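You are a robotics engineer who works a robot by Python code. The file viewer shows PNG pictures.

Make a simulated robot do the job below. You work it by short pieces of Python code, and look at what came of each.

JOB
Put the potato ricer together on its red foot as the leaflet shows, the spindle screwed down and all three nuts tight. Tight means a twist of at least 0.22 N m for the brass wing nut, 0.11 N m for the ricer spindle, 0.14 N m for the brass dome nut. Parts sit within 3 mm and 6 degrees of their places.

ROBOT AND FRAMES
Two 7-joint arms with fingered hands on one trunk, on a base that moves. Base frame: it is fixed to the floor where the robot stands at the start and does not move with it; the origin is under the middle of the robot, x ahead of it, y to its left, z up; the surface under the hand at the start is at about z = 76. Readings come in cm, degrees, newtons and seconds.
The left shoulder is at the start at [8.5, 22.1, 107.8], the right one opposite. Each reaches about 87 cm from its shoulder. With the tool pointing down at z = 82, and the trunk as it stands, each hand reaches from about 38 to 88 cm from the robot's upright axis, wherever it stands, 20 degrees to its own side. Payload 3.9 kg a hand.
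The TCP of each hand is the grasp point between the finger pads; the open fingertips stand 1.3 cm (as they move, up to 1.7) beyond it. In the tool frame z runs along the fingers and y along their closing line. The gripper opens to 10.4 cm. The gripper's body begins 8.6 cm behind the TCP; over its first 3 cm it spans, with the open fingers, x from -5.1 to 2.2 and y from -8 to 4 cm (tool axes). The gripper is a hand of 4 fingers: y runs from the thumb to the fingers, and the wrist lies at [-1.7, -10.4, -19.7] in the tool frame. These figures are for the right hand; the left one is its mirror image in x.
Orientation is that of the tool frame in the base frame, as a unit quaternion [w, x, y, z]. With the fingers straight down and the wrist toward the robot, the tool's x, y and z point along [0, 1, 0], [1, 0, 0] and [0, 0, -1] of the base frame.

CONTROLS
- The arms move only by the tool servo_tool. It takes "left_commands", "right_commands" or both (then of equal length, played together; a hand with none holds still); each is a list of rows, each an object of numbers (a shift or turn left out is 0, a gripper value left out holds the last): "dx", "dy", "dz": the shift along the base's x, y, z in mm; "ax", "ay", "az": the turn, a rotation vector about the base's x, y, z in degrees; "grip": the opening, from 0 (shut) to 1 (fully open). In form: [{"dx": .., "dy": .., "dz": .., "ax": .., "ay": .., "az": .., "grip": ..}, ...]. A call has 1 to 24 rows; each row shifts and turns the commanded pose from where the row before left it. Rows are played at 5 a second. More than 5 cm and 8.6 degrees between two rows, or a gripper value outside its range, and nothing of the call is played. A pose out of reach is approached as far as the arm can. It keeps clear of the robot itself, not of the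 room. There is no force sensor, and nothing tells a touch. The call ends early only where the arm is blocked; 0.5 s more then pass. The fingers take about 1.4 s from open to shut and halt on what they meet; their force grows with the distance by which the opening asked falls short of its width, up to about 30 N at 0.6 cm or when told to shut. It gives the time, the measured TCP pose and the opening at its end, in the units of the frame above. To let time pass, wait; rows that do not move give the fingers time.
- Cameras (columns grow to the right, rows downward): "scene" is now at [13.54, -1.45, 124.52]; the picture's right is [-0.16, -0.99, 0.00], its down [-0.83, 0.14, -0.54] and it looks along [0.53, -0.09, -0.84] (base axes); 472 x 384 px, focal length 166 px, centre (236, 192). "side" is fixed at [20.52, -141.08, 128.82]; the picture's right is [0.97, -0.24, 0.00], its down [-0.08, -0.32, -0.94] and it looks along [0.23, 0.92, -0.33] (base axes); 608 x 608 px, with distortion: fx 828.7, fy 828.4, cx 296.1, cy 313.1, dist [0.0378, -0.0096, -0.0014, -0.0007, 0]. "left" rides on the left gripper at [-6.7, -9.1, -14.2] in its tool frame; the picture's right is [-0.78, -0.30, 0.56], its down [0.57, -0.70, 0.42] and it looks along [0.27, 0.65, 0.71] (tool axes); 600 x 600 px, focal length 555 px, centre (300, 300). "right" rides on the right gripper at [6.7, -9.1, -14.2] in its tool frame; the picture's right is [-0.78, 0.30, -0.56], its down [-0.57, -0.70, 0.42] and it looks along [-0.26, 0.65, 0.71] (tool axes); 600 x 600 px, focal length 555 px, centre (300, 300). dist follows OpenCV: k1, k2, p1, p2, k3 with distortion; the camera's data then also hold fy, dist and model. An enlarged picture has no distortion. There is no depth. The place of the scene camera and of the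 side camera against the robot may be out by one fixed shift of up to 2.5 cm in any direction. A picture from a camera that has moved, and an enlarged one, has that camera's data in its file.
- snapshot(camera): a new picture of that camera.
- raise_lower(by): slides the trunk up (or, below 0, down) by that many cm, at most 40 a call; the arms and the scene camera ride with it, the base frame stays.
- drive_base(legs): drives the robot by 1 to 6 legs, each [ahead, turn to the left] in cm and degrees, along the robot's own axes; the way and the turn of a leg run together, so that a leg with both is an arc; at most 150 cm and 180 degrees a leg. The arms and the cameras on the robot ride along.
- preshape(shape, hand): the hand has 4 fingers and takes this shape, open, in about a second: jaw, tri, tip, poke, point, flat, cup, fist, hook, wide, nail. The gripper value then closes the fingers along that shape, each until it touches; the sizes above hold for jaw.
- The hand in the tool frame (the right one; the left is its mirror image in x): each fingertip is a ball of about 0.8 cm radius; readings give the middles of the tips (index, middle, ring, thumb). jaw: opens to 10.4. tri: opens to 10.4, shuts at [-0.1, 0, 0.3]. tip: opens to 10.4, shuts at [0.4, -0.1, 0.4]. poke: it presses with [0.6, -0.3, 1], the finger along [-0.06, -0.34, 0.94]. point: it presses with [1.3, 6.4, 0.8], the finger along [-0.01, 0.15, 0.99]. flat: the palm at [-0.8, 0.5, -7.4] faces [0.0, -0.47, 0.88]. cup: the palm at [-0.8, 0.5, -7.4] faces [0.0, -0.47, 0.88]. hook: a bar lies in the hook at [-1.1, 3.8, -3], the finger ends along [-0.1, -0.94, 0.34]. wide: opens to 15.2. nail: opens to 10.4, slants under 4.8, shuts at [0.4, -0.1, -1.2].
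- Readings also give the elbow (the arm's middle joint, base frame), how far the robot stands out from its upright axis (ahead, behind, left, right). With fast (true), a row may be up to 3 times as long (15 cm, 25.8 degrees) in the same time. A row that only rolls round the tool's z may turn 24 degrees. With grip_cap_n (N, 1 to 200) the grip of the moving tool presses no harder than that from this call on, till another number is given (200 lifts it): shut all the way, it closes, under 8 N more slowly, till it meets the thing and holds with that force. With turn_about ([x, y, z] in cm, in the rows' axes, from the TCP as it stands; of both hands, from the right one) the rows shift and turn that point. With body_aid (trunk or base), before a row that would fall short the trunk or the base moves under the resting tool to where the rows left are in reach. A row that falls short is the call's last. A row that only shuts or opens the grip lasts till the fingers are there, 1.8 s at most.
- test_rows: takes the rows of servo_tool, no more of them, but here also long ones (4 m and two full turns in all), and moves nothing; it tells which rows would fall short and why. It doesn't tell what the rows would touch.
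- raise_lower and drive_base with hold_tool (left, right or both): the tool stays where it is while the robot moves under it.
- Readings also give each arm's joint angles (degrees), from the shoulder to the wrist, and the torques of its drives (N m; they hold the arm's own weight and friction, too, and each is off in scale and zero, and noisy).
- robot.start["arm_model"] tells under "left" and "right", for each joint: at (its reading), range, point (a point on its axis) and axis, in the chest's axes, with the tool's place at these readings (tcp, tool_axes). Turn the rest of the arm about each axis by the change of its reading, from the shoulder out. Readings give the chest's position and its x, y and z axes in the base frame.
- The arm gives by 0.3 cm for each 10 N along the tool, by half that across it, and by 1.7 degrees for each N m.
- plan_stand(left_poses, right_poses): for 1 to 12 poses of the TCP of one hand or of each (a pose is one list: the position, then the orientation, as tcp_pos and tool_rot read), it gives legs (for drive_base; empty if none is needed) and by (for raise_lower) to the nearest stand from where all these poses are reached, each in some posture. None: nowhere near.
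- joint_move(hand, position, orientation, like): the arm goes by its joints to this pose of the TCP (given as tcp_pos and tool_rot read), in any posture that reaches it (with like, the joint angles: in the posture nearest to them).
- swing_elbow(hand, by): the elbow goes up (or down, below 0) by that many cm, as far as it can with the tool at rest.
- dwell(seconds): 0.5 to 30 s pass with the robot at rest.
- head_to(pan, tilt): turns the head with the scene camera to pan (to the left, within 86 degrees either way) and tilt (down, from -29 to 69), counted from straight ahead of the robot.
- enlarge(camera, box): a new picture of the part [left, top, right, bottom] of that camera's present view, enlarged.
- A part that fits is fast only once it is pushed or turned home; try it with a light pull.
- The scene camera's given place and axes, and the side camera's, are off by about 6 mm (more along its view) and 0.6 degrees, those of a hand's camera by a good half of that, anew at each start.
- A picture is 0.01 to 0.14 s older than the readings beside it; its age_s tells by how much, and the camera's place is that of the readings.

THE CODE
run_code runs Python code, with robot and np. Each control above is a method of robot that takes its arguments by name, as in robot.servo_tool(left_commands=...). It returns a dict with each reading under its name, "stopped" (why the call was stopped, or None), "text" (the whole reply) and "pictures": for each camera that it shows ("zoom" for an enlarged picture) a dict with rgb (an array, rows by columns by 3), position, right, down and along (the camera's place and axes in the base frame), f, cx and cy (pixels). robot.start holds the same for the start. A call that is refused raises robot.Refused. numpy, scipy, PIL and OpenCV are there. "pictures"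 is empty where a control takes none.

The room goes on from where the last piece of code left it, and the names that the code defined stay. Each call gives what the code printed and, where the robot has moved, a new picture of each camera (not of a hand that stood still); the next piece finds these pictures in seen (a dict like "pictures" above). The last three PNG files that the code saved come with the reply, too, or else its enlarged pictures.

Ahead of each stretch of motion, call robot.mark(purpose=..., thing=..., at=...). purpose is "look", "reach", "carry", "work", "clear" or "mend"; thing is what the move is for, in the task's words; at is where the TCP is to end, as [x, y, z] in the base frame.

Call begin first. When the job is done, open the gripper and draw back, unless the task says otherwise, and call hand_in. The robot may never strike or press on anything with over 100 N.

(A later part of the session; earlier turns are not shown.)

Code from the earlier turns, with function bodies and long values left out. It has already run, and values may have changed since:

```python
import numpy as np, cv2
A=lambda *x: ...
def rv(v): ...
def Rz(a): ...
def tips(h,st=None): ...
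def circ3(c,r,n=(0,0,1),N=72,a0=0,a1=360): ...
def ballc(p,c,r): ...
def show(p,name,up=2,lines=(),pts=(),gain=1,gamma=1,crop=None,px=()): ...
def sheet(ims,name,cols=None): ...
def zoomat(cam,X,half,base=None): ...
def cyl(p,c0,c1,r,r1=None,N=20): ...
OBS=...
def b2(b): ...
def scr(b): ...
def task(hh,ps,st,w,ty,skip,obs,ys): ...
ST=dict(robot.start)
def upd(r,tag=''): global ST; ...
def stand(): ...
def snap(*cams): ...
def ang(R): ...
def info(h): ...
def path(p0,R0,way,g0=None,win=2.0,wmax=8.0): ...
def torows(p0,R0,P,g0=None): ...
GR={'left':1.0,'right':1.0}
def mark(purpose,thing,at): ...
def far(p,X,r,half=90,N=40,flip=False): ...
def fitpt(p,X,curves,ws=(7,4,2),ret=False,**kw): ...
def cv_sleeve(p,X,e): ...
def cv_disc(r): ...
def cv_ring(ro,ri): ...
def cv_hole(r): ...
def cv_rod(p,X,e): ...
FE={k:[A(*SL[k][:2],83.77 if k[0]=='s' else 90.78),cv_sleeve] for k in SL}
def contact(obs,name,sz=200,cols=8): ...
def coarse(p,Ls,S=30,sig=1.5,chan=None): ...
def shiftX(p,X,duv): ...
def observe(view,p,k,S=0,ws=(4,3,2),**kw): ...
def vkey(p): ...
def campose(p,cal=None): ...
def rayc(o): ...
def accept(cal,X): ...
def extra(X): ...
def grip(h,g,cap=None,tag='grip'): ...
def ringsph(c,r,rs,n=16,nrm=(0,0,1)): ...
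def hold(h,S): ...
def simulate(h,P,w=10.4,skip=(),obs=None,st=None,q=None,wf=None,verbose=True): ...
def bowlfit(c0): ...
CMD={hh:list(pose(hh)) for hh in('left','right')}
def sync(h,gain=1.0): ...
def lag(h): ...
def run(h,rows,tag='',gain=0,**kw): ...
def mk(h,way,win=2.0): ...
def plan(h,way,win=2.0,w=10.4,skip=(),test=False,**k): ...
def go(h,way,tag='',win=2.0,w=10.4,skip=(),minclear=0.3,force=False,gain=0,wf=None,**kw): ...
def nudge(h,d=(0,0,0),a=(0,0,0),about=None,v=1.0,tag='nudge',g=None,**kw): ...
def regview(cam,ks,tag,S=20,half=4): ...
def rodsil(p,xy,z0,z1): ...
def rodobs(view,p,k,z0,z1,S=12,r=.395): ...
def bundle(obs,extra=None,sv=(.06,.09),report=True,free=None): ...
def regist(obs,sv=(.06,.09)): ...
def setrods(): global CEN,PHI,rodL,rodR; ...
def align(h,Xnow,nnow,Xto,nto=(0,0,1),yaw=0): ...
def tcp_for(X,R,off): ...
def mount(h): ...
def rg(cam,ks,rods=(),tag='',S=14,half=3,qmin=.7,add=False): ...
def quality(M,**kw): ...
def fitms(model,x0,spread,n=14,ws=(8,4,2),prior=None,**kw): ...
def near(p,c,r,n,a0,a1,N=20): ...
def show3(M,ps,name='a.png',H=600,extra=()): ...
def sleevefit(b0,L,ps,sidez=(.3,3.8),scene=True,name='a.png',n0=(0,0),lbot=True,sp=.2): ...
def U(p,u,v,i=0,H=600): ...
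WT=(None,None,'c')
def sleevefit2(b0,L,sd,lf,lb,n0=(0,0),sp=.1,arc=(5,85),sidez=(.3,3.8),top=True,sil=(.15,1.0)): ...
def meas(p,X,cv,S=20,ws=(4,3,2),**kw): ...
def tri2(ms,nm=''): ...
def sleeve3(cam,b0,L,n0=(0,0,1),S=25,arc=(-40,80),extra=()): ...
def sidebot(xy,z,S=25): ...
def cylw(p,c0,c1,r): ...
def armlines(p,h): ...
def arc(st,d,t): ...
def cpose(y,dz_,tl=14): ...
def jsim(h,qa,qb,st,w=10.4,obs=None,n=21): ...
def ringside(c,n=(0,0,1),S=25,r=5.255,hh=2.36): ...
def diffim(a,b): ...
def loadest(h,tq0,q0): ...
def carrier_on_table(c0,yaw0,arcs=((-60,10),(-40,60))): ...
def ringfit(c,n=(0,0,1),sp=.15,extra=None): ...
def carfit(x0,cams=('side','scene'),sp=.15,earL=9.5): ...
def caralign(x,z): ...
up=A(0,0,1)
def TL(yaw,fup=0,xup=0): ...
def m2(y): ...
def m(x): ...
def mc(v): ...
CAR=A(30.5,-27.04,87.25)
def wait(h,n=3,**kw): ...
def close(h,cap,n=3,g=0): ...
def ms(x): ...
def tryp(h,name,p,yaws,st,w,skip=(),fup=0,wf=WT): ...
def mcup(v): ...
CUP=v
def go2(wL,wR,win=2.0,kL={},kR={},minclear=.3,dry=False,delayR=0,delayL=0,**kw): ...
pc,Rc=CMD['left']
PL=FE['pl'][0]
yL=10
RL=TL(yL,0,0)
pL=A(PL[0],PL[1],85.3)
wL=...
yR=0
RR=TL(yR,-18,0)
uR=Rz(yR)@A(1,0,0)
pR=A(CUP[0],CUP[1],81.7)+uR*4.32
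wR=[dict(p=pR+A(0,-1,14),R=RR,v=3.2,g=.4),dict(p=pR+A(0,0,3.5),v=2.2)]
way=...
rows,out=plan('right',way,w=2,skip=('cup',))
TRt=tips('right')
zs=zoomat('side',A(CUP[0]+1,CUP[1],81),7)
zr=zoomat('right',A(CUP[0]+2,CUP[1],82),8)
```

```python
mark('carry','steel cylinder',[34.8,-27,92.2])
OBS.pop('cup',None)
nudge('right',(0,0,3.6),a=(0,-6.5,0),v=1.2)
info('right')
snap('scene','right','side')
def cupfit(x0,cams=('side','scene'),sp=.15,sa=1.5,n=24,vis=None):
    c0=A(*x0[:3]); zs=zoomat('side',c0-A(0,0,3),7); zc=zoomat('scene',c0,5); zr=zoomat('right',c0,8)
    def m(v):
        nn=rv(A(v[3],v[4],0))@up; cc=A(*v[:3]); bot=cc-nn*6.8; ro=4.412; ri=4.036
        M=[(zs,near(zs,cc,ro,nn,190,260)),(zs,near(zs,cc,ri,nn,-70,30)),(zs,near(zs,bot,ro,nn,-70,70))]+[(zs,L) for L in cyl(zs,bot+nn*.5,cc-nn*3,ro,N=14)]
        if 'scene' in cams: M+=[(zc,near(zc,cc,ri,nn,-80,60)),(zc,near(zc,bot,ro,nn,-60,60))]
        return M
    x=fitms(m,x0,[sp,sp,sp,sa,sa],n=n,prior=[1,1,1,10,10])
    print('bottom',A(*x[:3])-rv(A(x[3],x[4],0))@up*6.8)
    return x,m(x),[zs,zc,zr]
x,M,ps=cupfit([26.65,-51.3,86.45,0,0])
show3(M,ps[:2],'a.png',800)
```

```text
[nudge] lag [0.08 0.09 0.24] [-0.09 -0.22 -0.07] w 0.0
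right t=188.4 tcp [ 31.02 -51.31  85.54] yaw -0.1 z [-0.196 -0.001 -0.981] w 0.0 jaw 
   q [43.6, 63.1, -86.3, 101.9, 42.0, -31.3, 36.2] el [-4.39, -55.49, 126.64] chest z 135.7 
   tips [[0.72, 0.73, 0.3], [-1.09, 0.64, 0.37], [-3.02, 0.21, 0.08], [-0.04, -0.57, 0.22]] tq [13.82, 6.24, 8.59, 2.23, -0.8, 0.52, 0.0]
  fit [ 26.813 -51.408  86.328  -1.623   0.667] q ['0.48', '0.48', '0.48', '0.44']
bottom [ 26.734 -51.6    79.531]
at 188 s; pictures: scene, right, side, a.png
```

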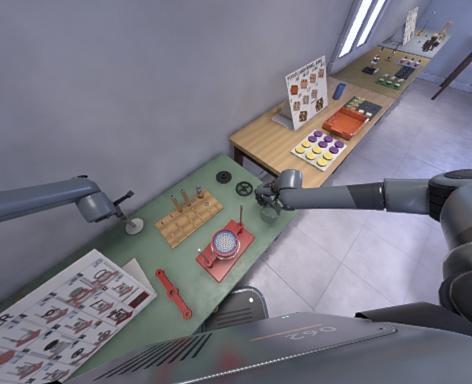

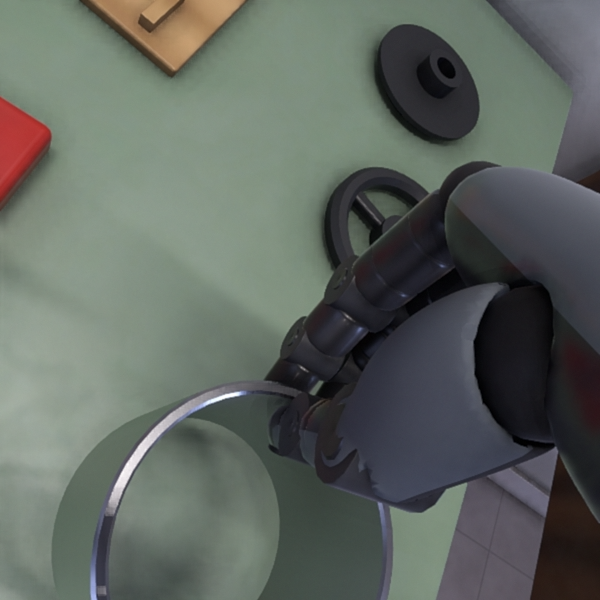

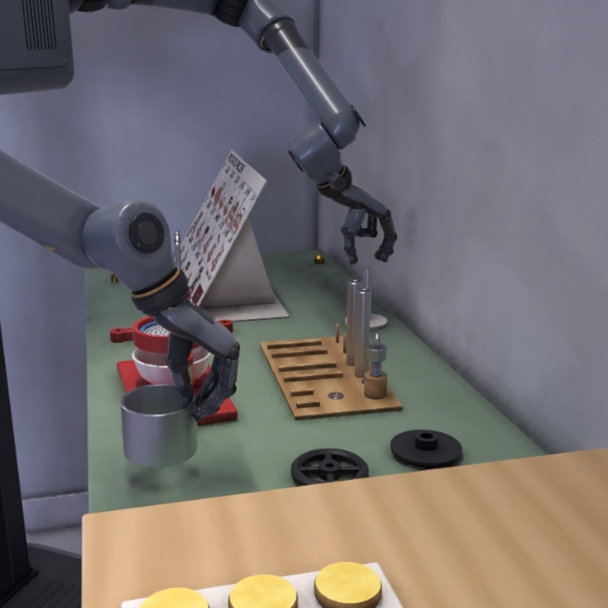

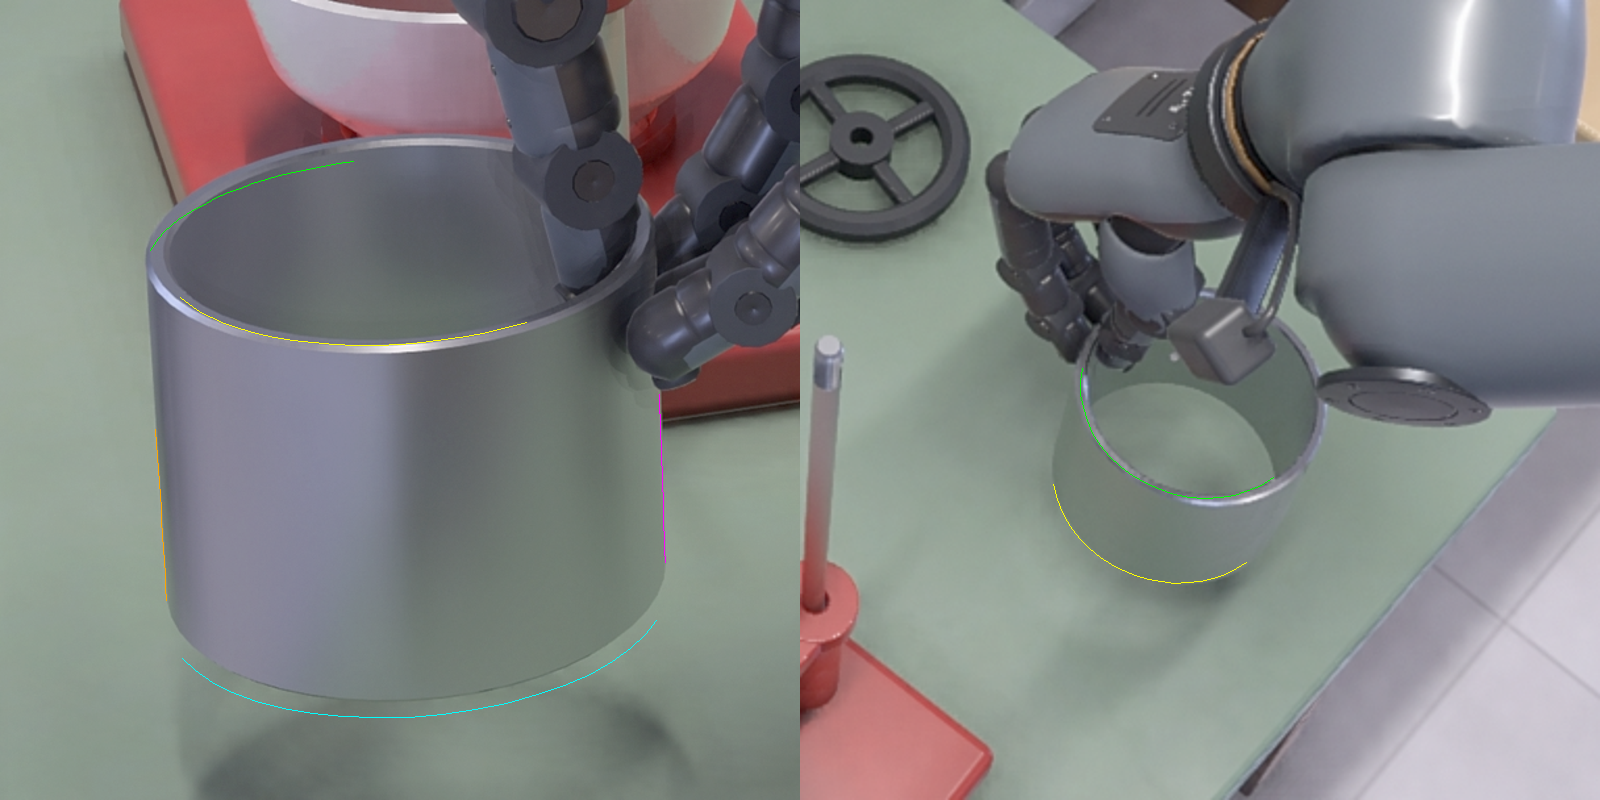

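```python
ob=rg('scene',['wheel','b0','b2','lid','w2','l2'],rods=[('rodL',90,100),('rodR',90,100)],tag='c6')
x,M,ps=cupfit([26.8,-51.35,86.62,-.3,.7],sp=.08,sa=1)
show3(M,ps[:2],'a.png',800)
```

```text
scene wheel [-0.09  0.03 -0.06] q0.9; b0 [-0.12  0.06 -0.  ] q1.0; b2 [-0.13  0.08 -0.03] q1.0; lid [-0.09  0.06 -0.08] q1.0; w2 [-0.08  0.05 -0.06] q1.0; l2 [-0.11  0.09 -0.1 ] q0.8; rodL [0.01 0.06 0.  ] q1.0; rodR [-0.04 -0.03  0.  ] q1.0;
  view scene [ 0.005 -0.052  0.044  0.046 -0.023  0.039] worst 1.6 sigma
  fit [ 26.805 -51.542  86.659   0.715   0.476] q ['0.54', '0.54', '0.54', '0.54']
bottom [ 26.748 -51.457  79.86 ]
at 188 s; pictures: a.png
```

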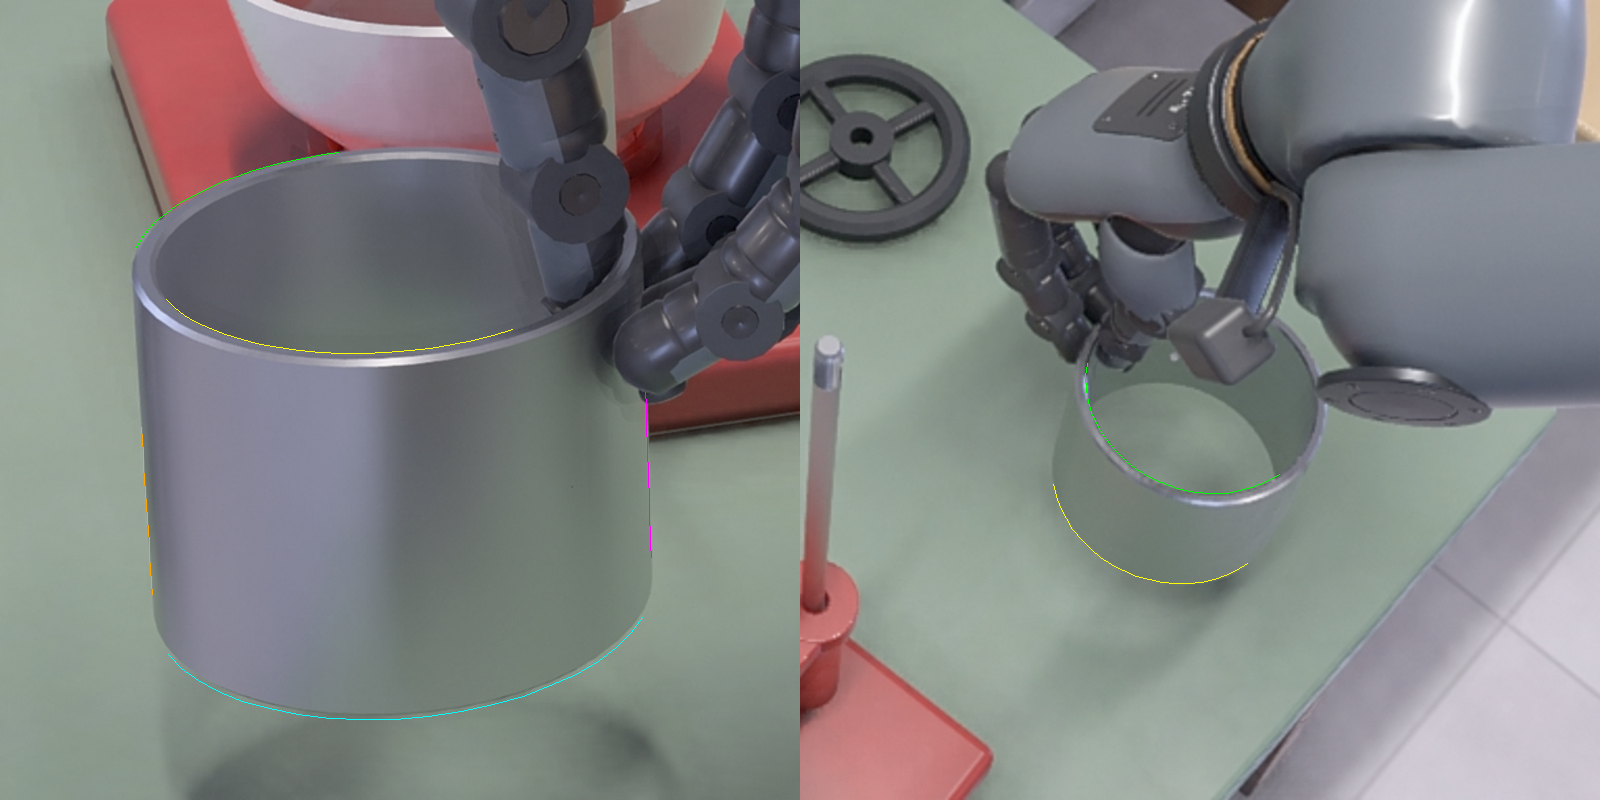

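```python
nn=rv(A(x[3],x[4],0))@up; Xb=A(*x[:3])-nn*6.8
hold('right',np.vstack([ringsph(Xb+nn*k,4.2,.22,24) for k in(.22,2.3,4.5,6.6)]))
pt,Rt=align('right',Xb,nn,A(CAR[0],CAR[1],87.7),yaw=0)
pc,Rc=CMD['right']; offC=(Xb-pc)@Rc
way=[dict(p=A(38,-49,93),R=Rt,v=3),dict(p=A(43.3,-41,95.2),v=3),dict(p=A(43,-30.5,95.2),v=3),dict(p=pt+A(2.5,0,1.6),v=2.5),dict(p=pt+A(0,0,1),v=1.3),dict(p=pt,v=.6)]
go('right',way,w=1,win=2)
info('right')
snap('scene','right','side')
ob=rg('scene',['wheel','b0','b2','lid','w2','l2'],rods=[('rodL',90,100)],tag='c7')
x,M,ps=cupfit([CAR[0],CAR[1],94.5,0,0],sp=.08,sa=.7)
show3(M,ps[:2],'a.png',800,extra=[circ3(CAR,5.28,up,N=100)])
```

```text
sim: rows 19 min clear 4.4 carrier at row 19.0 end clear 4.4 carrier min margin 22 max err 0.01 q end [ 48.  44. -90. 122.  23. -64.  67.]  held: carrier 0.2@19.0, ears 1.5@19.0, rodR 2.7@9.5
  [] lag [0.07 0.09 0.18] [ 0.06  0.18 -0.02] w 0.0
right t=192.5 tcp [ 34.72 -26.82  93.35] yaw -0.1 z [-0.194 -0.011 -0.981] w 0.0 jaw 
   q [49.5, 43.6, -90.7, 121.6, 23.2, -64.6, 67.3] el [4.09, -52.26, 122.35] chest z 135.65 
   tips [[0.72, 0.73, 0.3], [-1.09, 0.64, 0.37], [-3.02, 0.21, 0.08], [-0.04, -0.57, 0.22]] tq [11.77, 1.09, 8.23, 5.0, -1.28, 0.27, 0.05]
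   scene wheel [-0.09  0.03 -0.06] q0.9; b0 [-0.13  0.06 -0.01] q1.0; b2 [-0.13  0.08 -0.03] q1.0; lid [-0.09  0.06 -0.09] q1.0; w2 [-0.1   0.06 -0.07] q1.0; l2 [-0.1   0.08 -0.09] q0.7; rodL [0.01 0.06 0.  ] q1.0;
  view scene [ 0.011 -0.039  0.042  0.056 -0.027  0.045] worst 0.8 sigma
  fit [ 30.558 -26.845  94.425  -1.052   0.676] q ['0.47', '0.47', '0.45', '0.45']
bottom [ 30.478 -26.97   87.627]
at 193 s; pictures: scene, right, side, a.png
```

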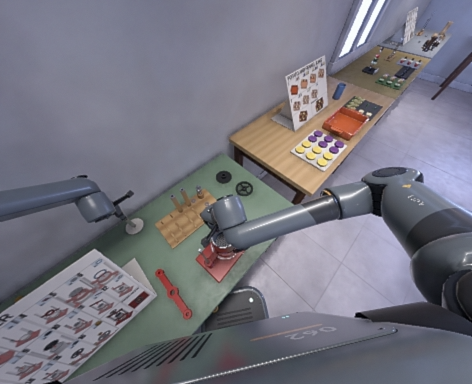

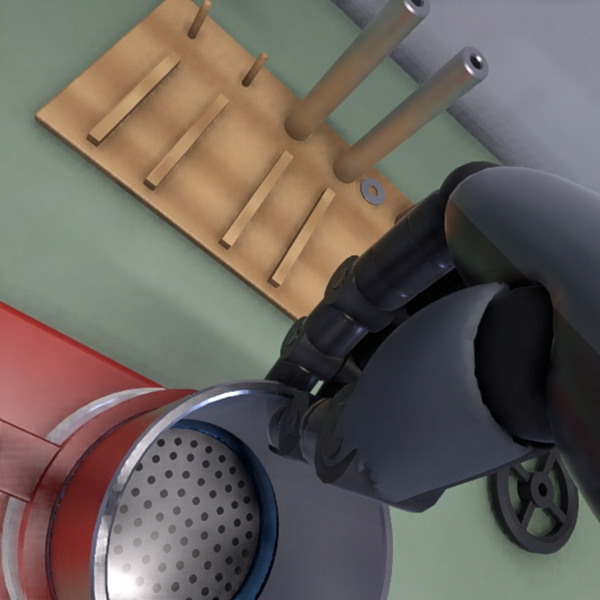

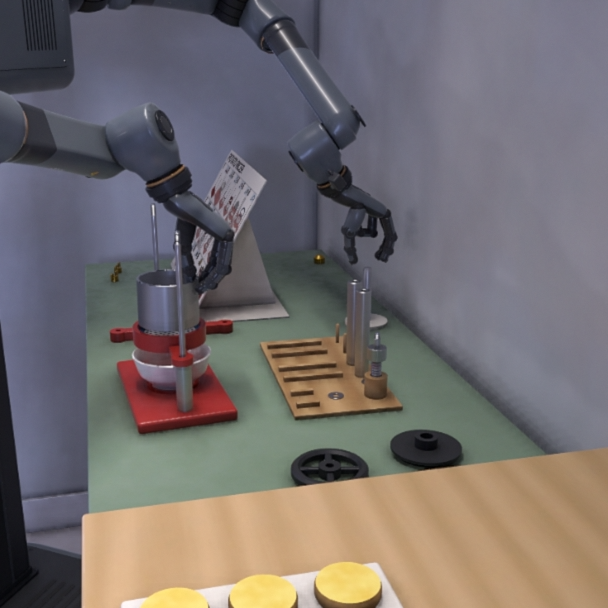

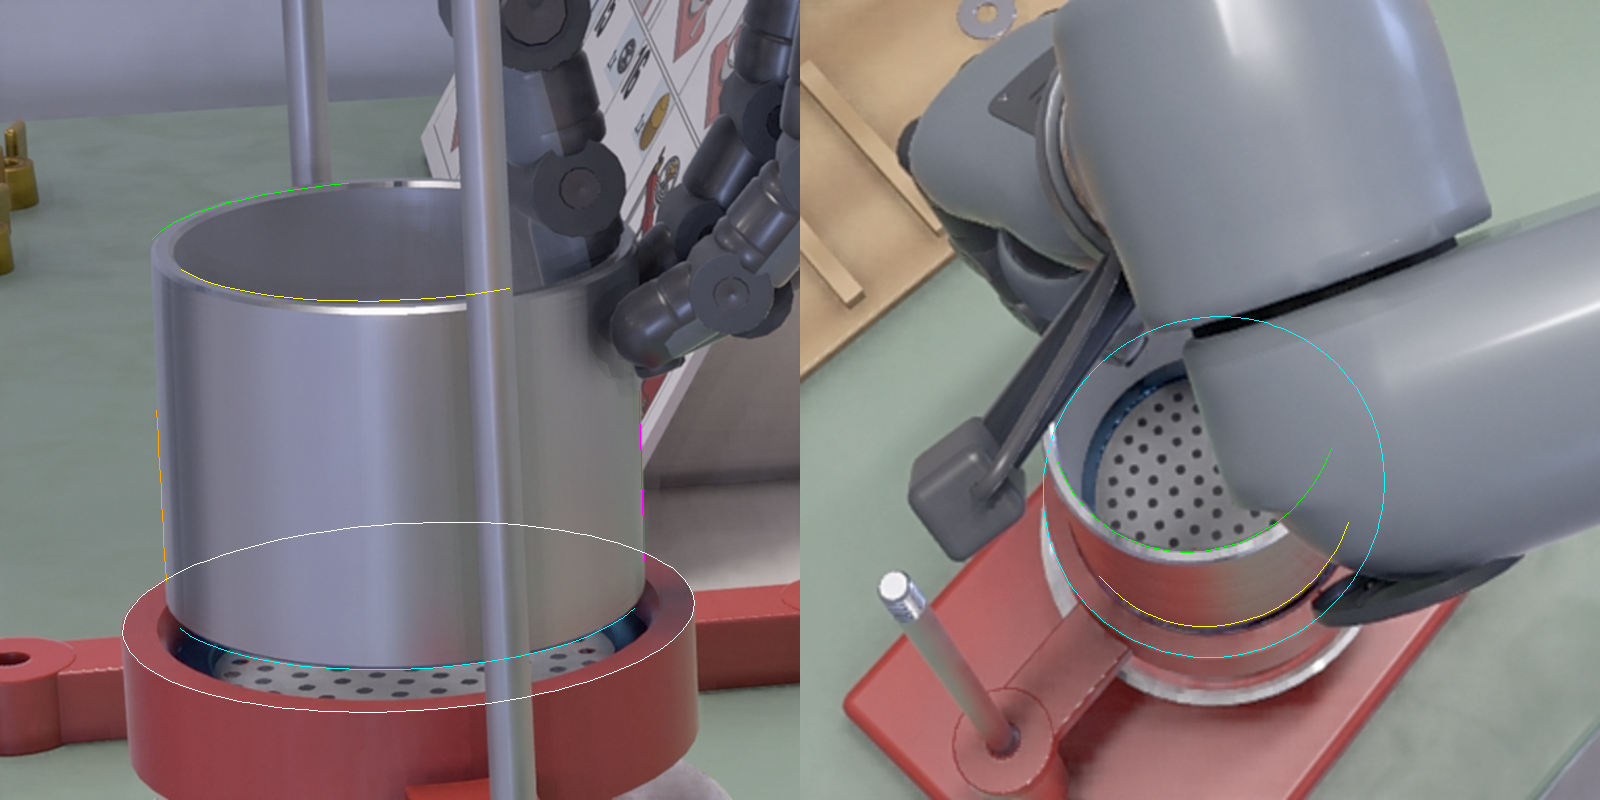

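```python
nn=rv(A(x[3]*.7,x[4],0))@up; Xb=A(*x[:3])-rv(A(x[3],x[4],0))@up*6.8
pt,Rt=align('right',Xb,nn,A(CAR[0],CAR[1],87.35))
go('right',[dict(p=pt,R=Rt,v=.4),dict(p=pt-A(0,0,.88),v=.3)],w=1,win=0,force=True)
info('right')
snap('scene','right','side')
x,M,ps=cupfit([CAR[0],CAR[1],93.36,0,0],sp=.05,sa=.5,cams=())
show3(M,ps[:2],'a.png',800,extra=[circ3(CAR,5.28,up,N=100)])
```

```text
sim: rows 4 min clear 3.3 carrier at row 4.0 end clear 3.3 carrier min margin 22 max err 0.01 q end [ 48.  44. -91. 120.  21. -62.  67.]  held: carrier -1.0@4.0, ears 0.4@4.0, bowl 3.2@4.0
  [] lag [0.15 0.16 0.15] [ 0.13  0.04 -0.17] w 0.0
right t=193.8 tcp [ 34.76 -26.89  92.22] yaw -0.1 z [-0.18   0.003 -0.984] w 0.0 jaw 
   q [48.0, 43.8, -91.0, 120.2, 21.2, -62.1, 67.4] el [3.86, -52.27, 122.02] chest z 135.66 
   tips [[0.72, 0.73, 0.3], [-1.12, 0.53, 0.39], [-3.02, 0.21, 0.08], [0.01, -0.58, 0.21]] tq [11.49, 1.54, 7.63, 4.51, -1.01, 0.32, -0.01]
  fit [ 30.807 -25.042  92.706   0.082   0.6  ] q ['0.50', '0.50', '0.50', '0.47']
bottom [ 30.736 -25.032  85.906]
at 194 s; pictures: scene, right, side, a.png
```

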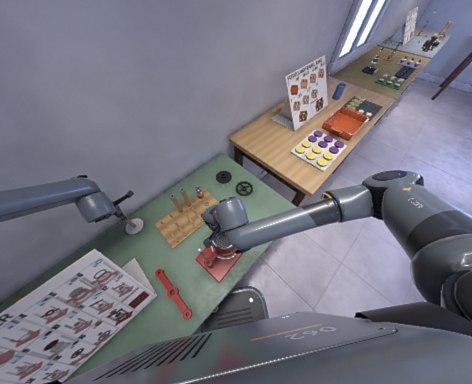

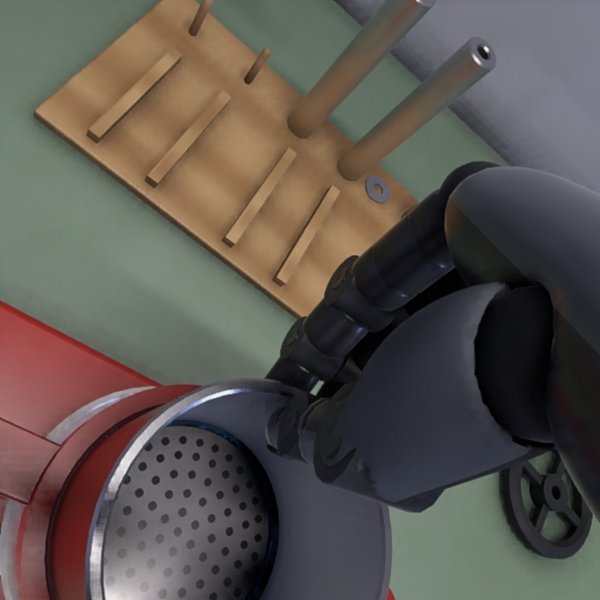

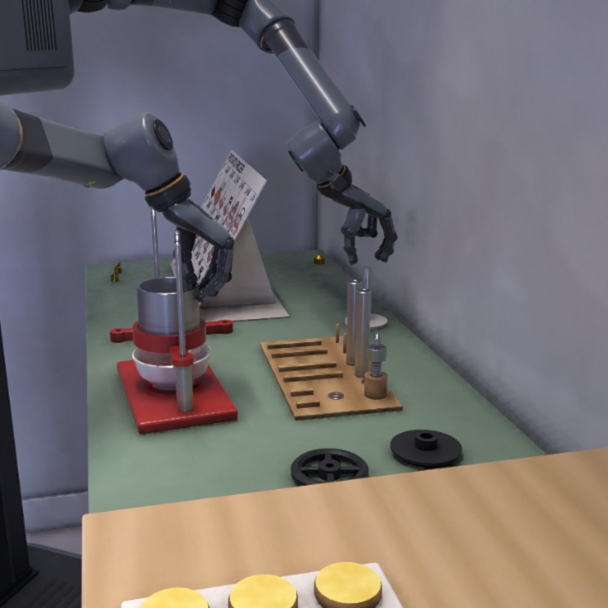

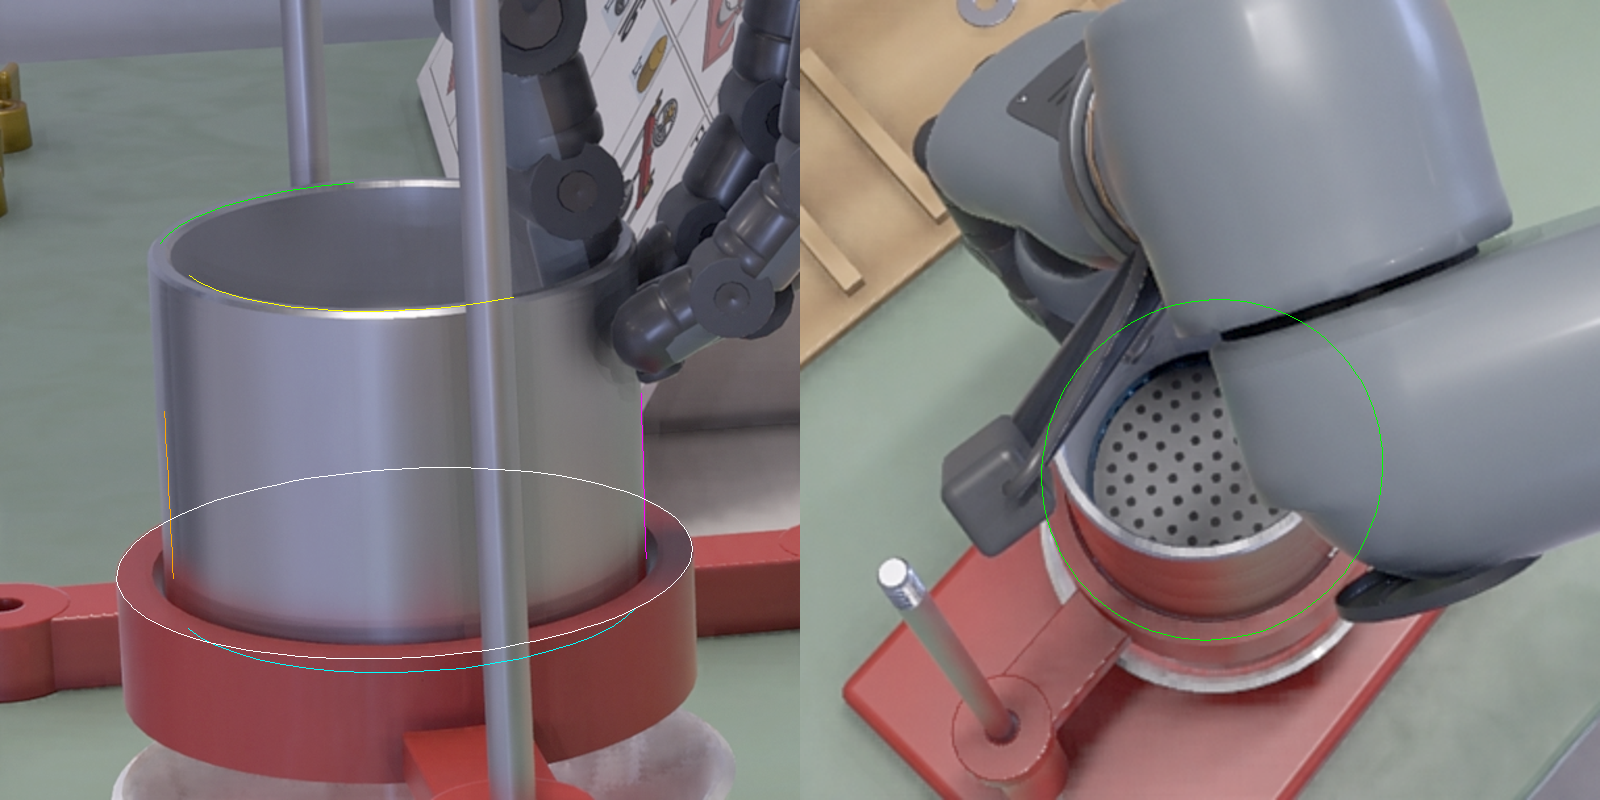

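```python
mark('clear','steel cylinder',[42,-48,102])
grip('right',.3); hold('right',None)
snap('scene','right','side','left')
zs=zoomat('side',A(CAR[0],CAR[1],91),7)
L=[circ3(A(CAR[0],CAR[1],93.36),4.412,up,N=100),circ3(A(CAR[0],CAR[1],93.36),4.036,up,N=100)]
PT=A(68.8,-3.64,87.0)
zl=zoomat('left',PT-A(0,0,3),6); zs2=zoomat('side',PT,3); zc=zoomat('scene',PT-A(0,0,5),5)
def mp(v):
    top=A(*v[:3]); d=A(v[0],v[1],76.96)
    return [(zl,near(zl,top,v[3]-.08,up,100,260)),(zl,circ3(d,3.95,up,N=50,a0=-200,a1=30))]+[(zl,L) for L in cyl(zl,d+up*1.5,top-up*.5,v[3],N=14)]+[(zs2,L) for L in cyl(zs2,top-up*2,top-up*.2,v[3],N=8)]+[(zs2,near(zs2,top,v[3]-.08,up,130,230,8))]
v=fitms(mp,[*PT,.8],[.08,.08,.1,.02],n=16,prior=[1,1,1,.1]); PLG=v
sheet([show(zs,None,700/608,L,gamma=.7)],'a.png')
show3(mp(v),[zl,zs2],'b.png',800)
```

```text
[grip] lag [0.1  0.13 0.  ] [ 0.06  0.28 -0.  ] w 3.21
  fit [68.826 -3.69  87.025  0.795] q ['0.52', '0.52', '0.52', '0.52']
at 195 s; pictures: scene, right, side, a.png, b.png
```

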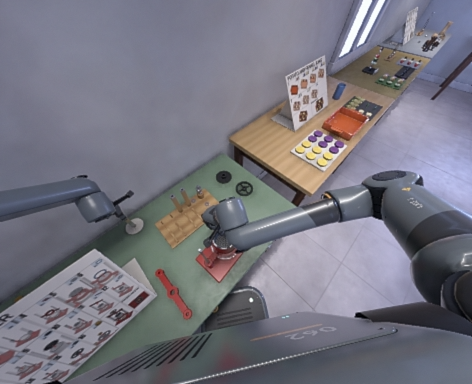

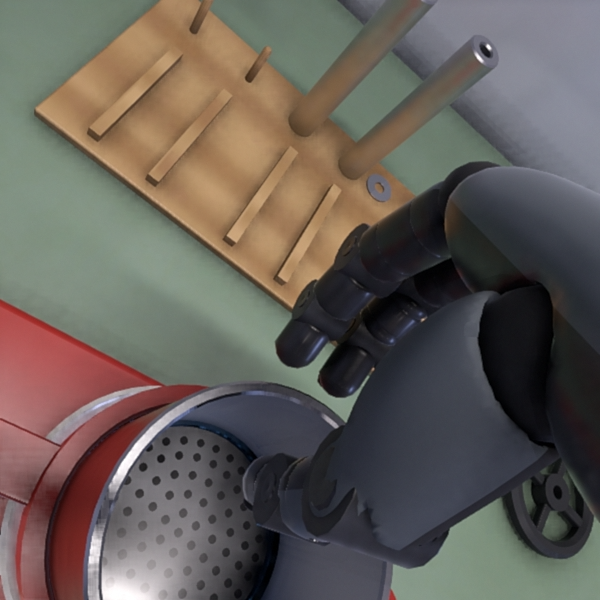

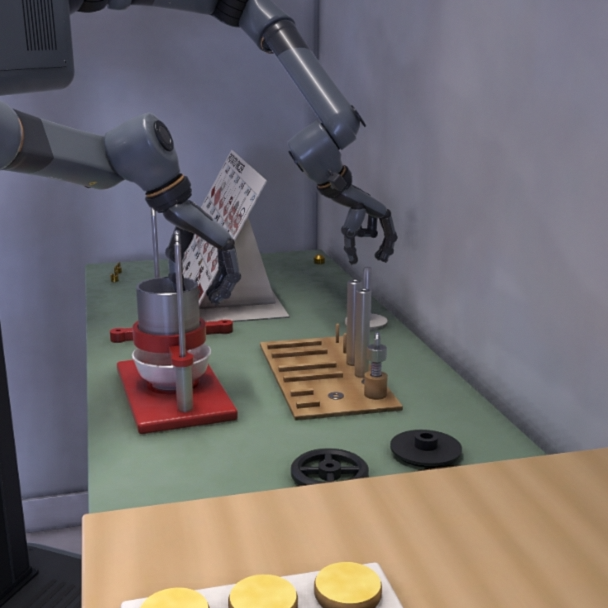

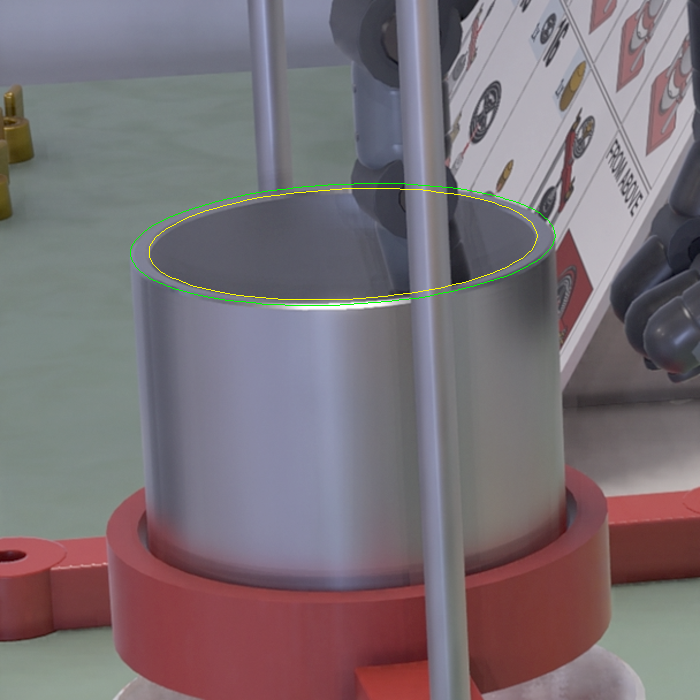

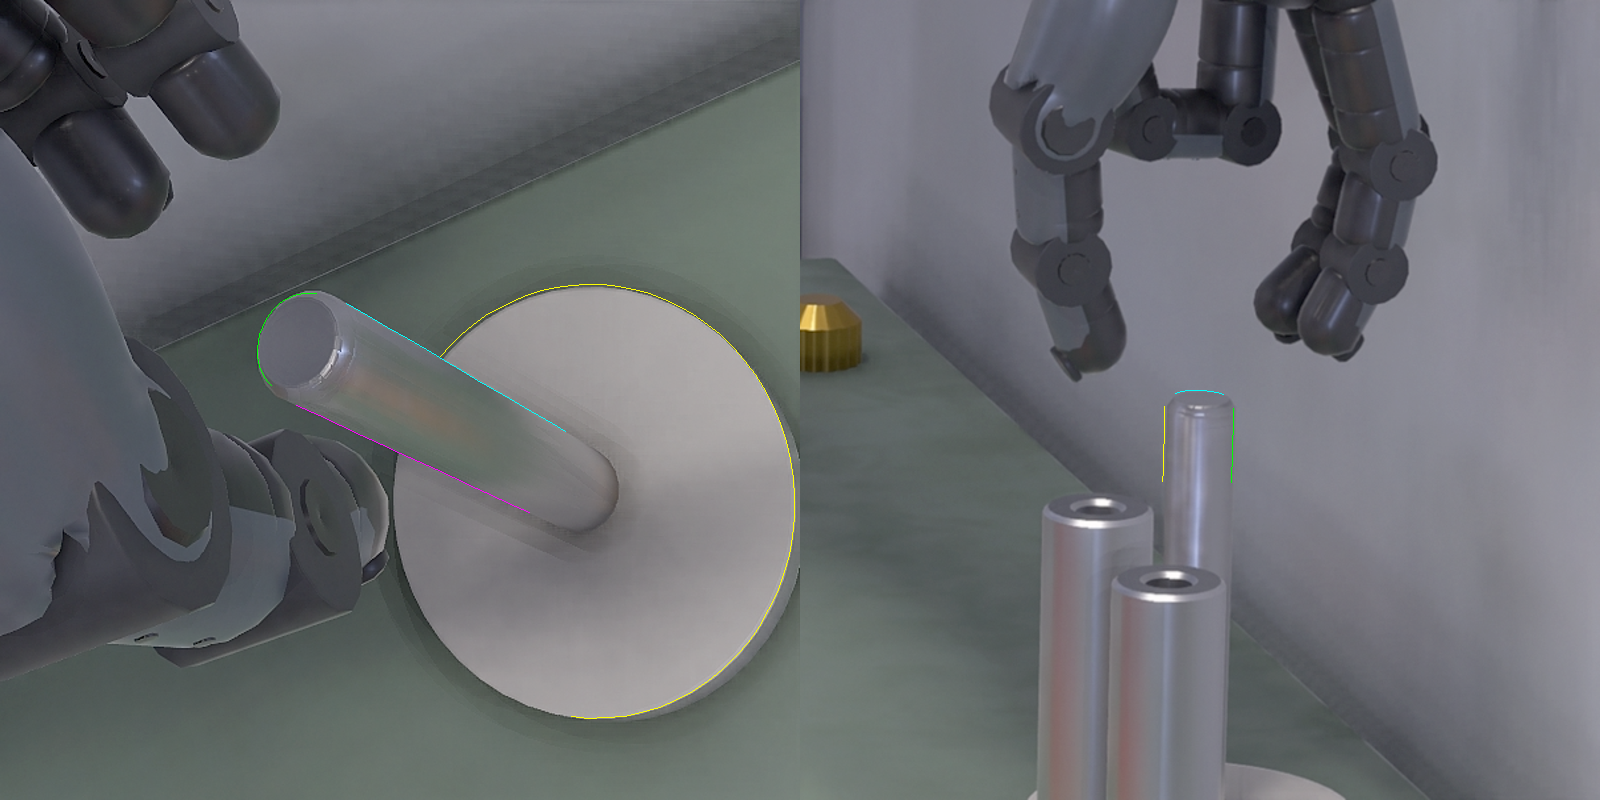

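```python
OBS['cyl']=('c',CAR[0],CAR[1],86.5,93.36,4.42)
CMD['right'][0]=CMD['right'][0]+A(.07,.12,.1)
pc,Rc=CMD['right']
wR=[dict(p=pc+A(0,0,2),v=1.2),dict(p=pc+A(2.5,0,5.5),v=2.5),dict(p=A(44,-33,102),R=TL(-5,-5),v=3.5),dict(p=A(44,-52,102),R=TL(-15,0),v=3.5,g=.45)]
RL=TL(10,3,0); pL=A(PLG[0],PLG[1],86.05)-RL[:,1]*A(1,1,0)*.2
wL=[dict(p=pL+A(0,0,1),R=RL,v=1.2),dict(p=pL,v=.6)]
mark('reach','plunger',list(pL))
go2(wL,wR,kL=dict(w=4.2,wf=WT,skip=('plunger',)),kR=dict(w=4,skip=('cyl',)),delayL=6)
close('left',20,n=4)
info('left'); print(tips('left'))
snap('scene','left','side')
zl=zoomat('left',PT-A(0,0,3),6); zs2=zoomat('side',PT,3)
show3(mp(v),[zl,zs2],'b.png',800)
```

```text
left sim: rows 6 min clear 3.1 wall at row 0.5 end clear 3.6 wall min margin 17 max err 0.01 q end [  57.   68.  -96.   87. -147.   52.  -67.] 
right sim: rows 14 min clear 3.7 carrier at row 0.5 end clear 13.3 rodR min margin 20 max err 0.00 q end [ 55.  61. -75. 107.  41. -46.  55.] 
14 every row is in reach
   left lag [ 0.   -0.1   0.04] [-0.12  0.22  0.06] w 4.21
   right lag [-0.14  0.    0.01] [0.02 0.16 0.05] w 4.65
  [close] lag [ 0.   -0.1  -0.01] [-0.12  0.22  0.06] w 0.83
left t=201.3 tcp [68.63 -3.82 86.04] yaw 10.1 z [ 0.048  0.007 -0.999] w 0.83 tri 
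   q [57.0, 68.4, -95.6, 86.4, -146.8, 51.9, -66.9] el [49.21, 16.29, 132.03] chest z 135.65 
   tips [[-0.84, 0.83, 0.36], [1.06, 1.04, 0.4], [2.98, -0.57, -6.18], [0.03, -1.28, 0.11]] tq [13.61, 7.75, 4.99, -0.65, -0.17, 0.26, 0.16]
[[69.61  -4.5   85.722]
 [69.487 -2.592 85.689]
 [67.254 -1.029 92.181]
 [67.371 -4.013 85.868]]
at 201 s; pictures: scene, right, left, side, b.png
```

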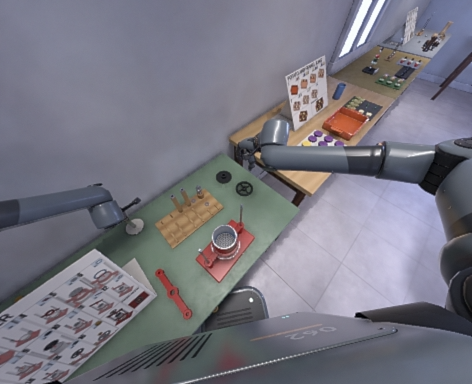

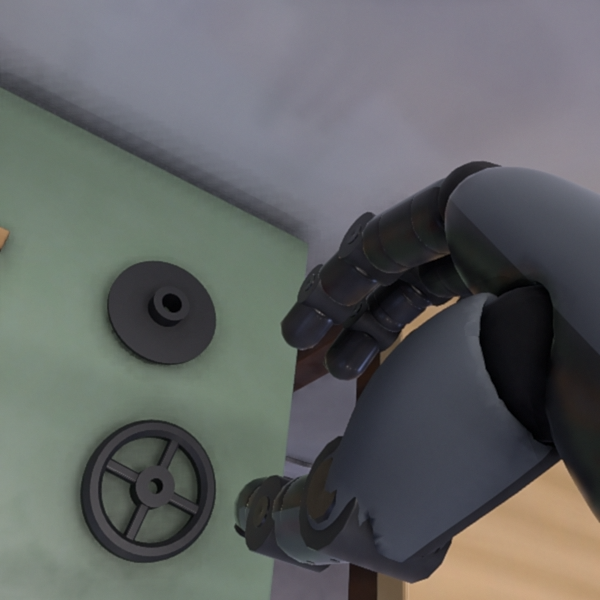

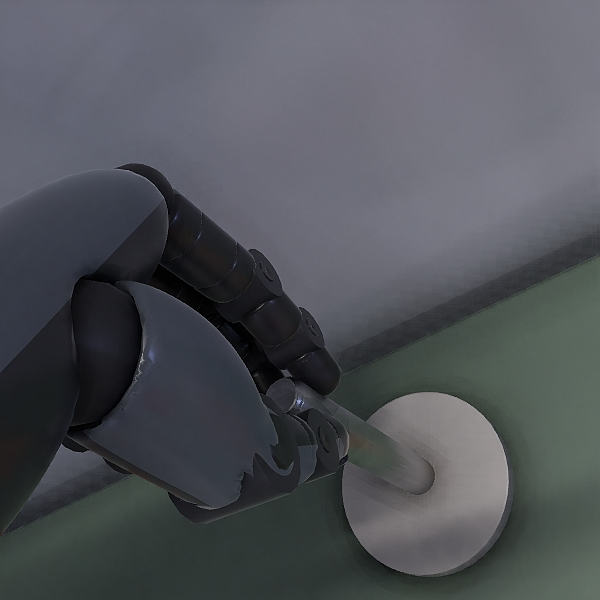

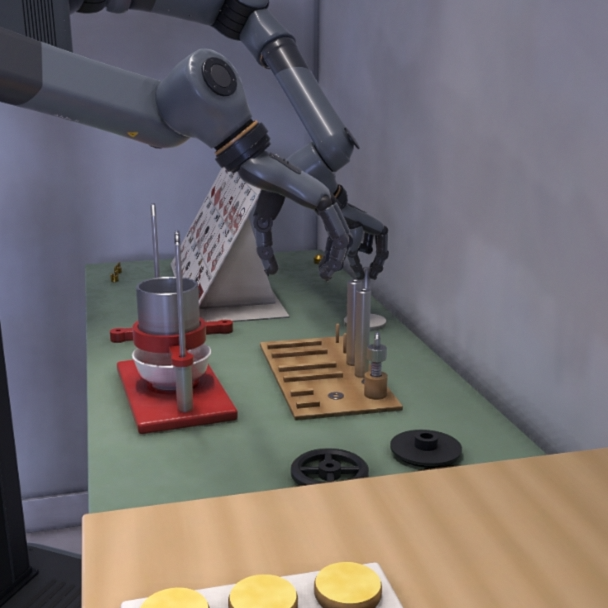

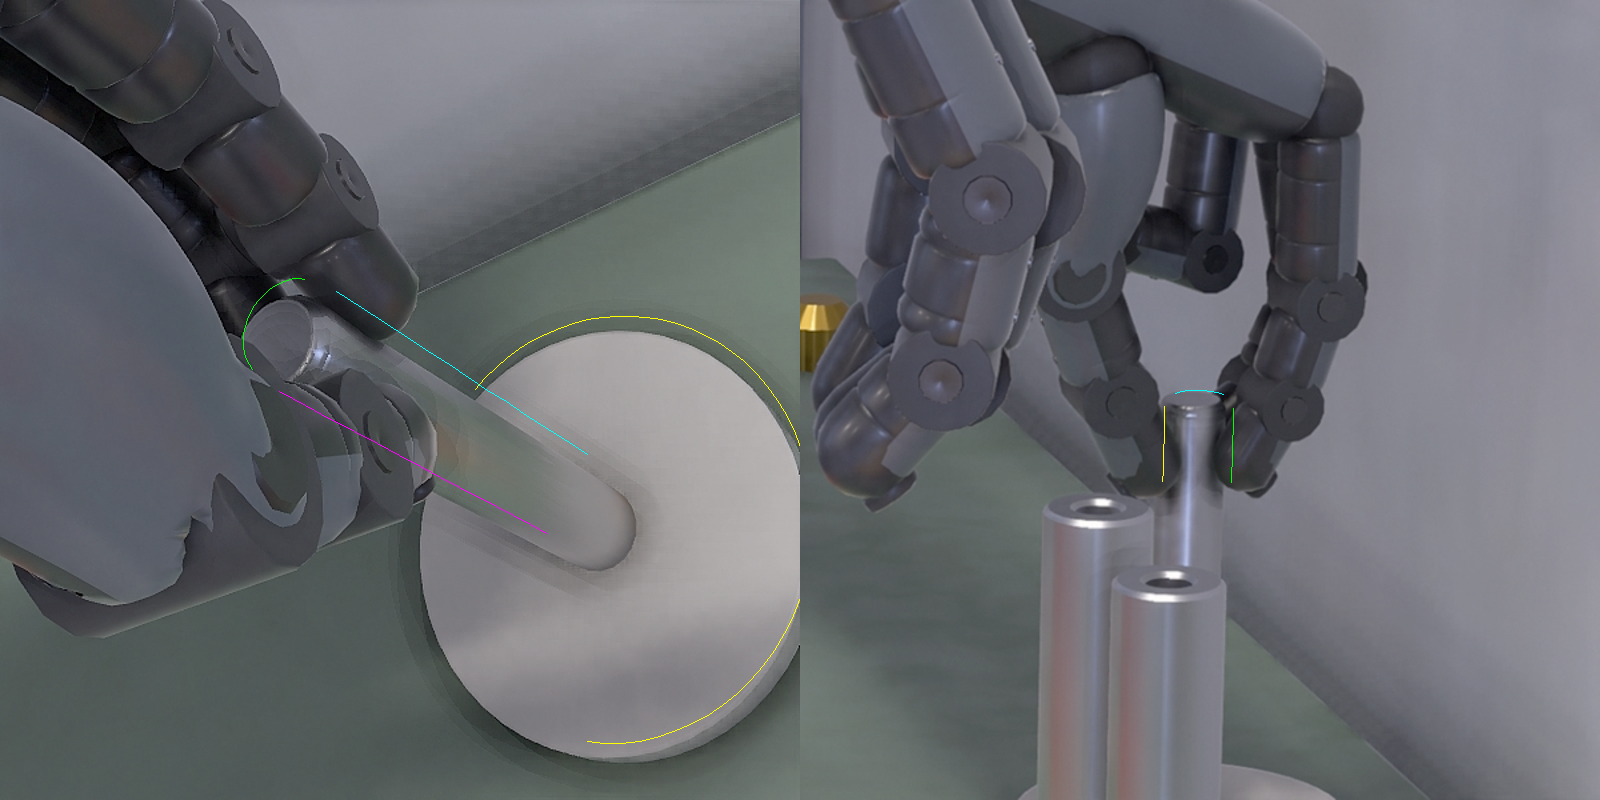

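```python
snap('right'); ob=rg('right',['wheel','lid'],tag='r2',add=True)
OBS.pop('plunger',None); OBS.pop('pldisc',None)
pc,Rc=CMD['left']; Xp=A(68.6,-3.68,76.03)
hold('left',np.vstack([ringsph(Xp+up*.46,3.5,.46,20),np.c_[np.linspace(Xp,Xp+up*10,8),np.full(8,.8)]]))
offP=(Xp-pc)@Rc
Rt=Rz(-20)@Rc; pt=tcp_for(A(CAR[0],CAR[1],94.2),Rt,offP); print(pt)
mark('carry','plunger',list(pt-A(0,0,7.6)))
way=[dict(p=pc+A(0,0,2),v=1),dict(p=pc+A(-3,-3,11),v=3),dict(p=A(53,-17,103),R=Rz(-10)@Rc,v=3.3),dict(p=A(39,-26,105.3),R=Rt,v=3),dict(p=pt+A(1,0,.8),v=2),dict(p=pt,v=.7)]
go('left',way,w=1.5,wf=WT,win=2.5)
info('left')
snap('scene','left','side')
```

```text
right wheel [-0.09  0.03 -0.04] q0.9; lid [-0.06  0.02 -0.04] q1.0;
  view right [ 0.019 -0.029  0.033  0.05   0.034 -0.013] worst 0.6 sigma
[ 30.512 -27.092 104.22 ]
sim: rows 25 min clear 4.2 wall at row 0.5 end clear 6.8 rodL min margin 5 max err 0.01 q end [  77.   28.  -85.  120. -135.  110.  -49.]  held: table -0.6@0.5, cyl 0.1@25.0, wall 4.4@0.5
  [] lag [-0.03 -0.13 -0.04] [-0.07 -0.08  0.02] w 0.6
left t=207.0 tcp [ 30.48 -27.22 104.18] yaw -10.0 z [ 0.053 -0.01  -0.999] w 0.6 tri 
   q [90.7, 25.9, -94.9, 118.6, -124.5, 99.8, -40.4] el [46.69, -8.71, 138.16] chest z 135.71 
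   tips [[-0.84, 0.83, 0.36], [1.16, 0.98, 0.41], [2.96, -0.37, -6.49], [0.07, -1.19, 0.18]] tq [12.28, 2.9, 6.27, 0.4, 0.13, 0.7, 0.19]
at 207 s; pictures: scene, left, side, 867_zoom.png, 868_zoom.png
```

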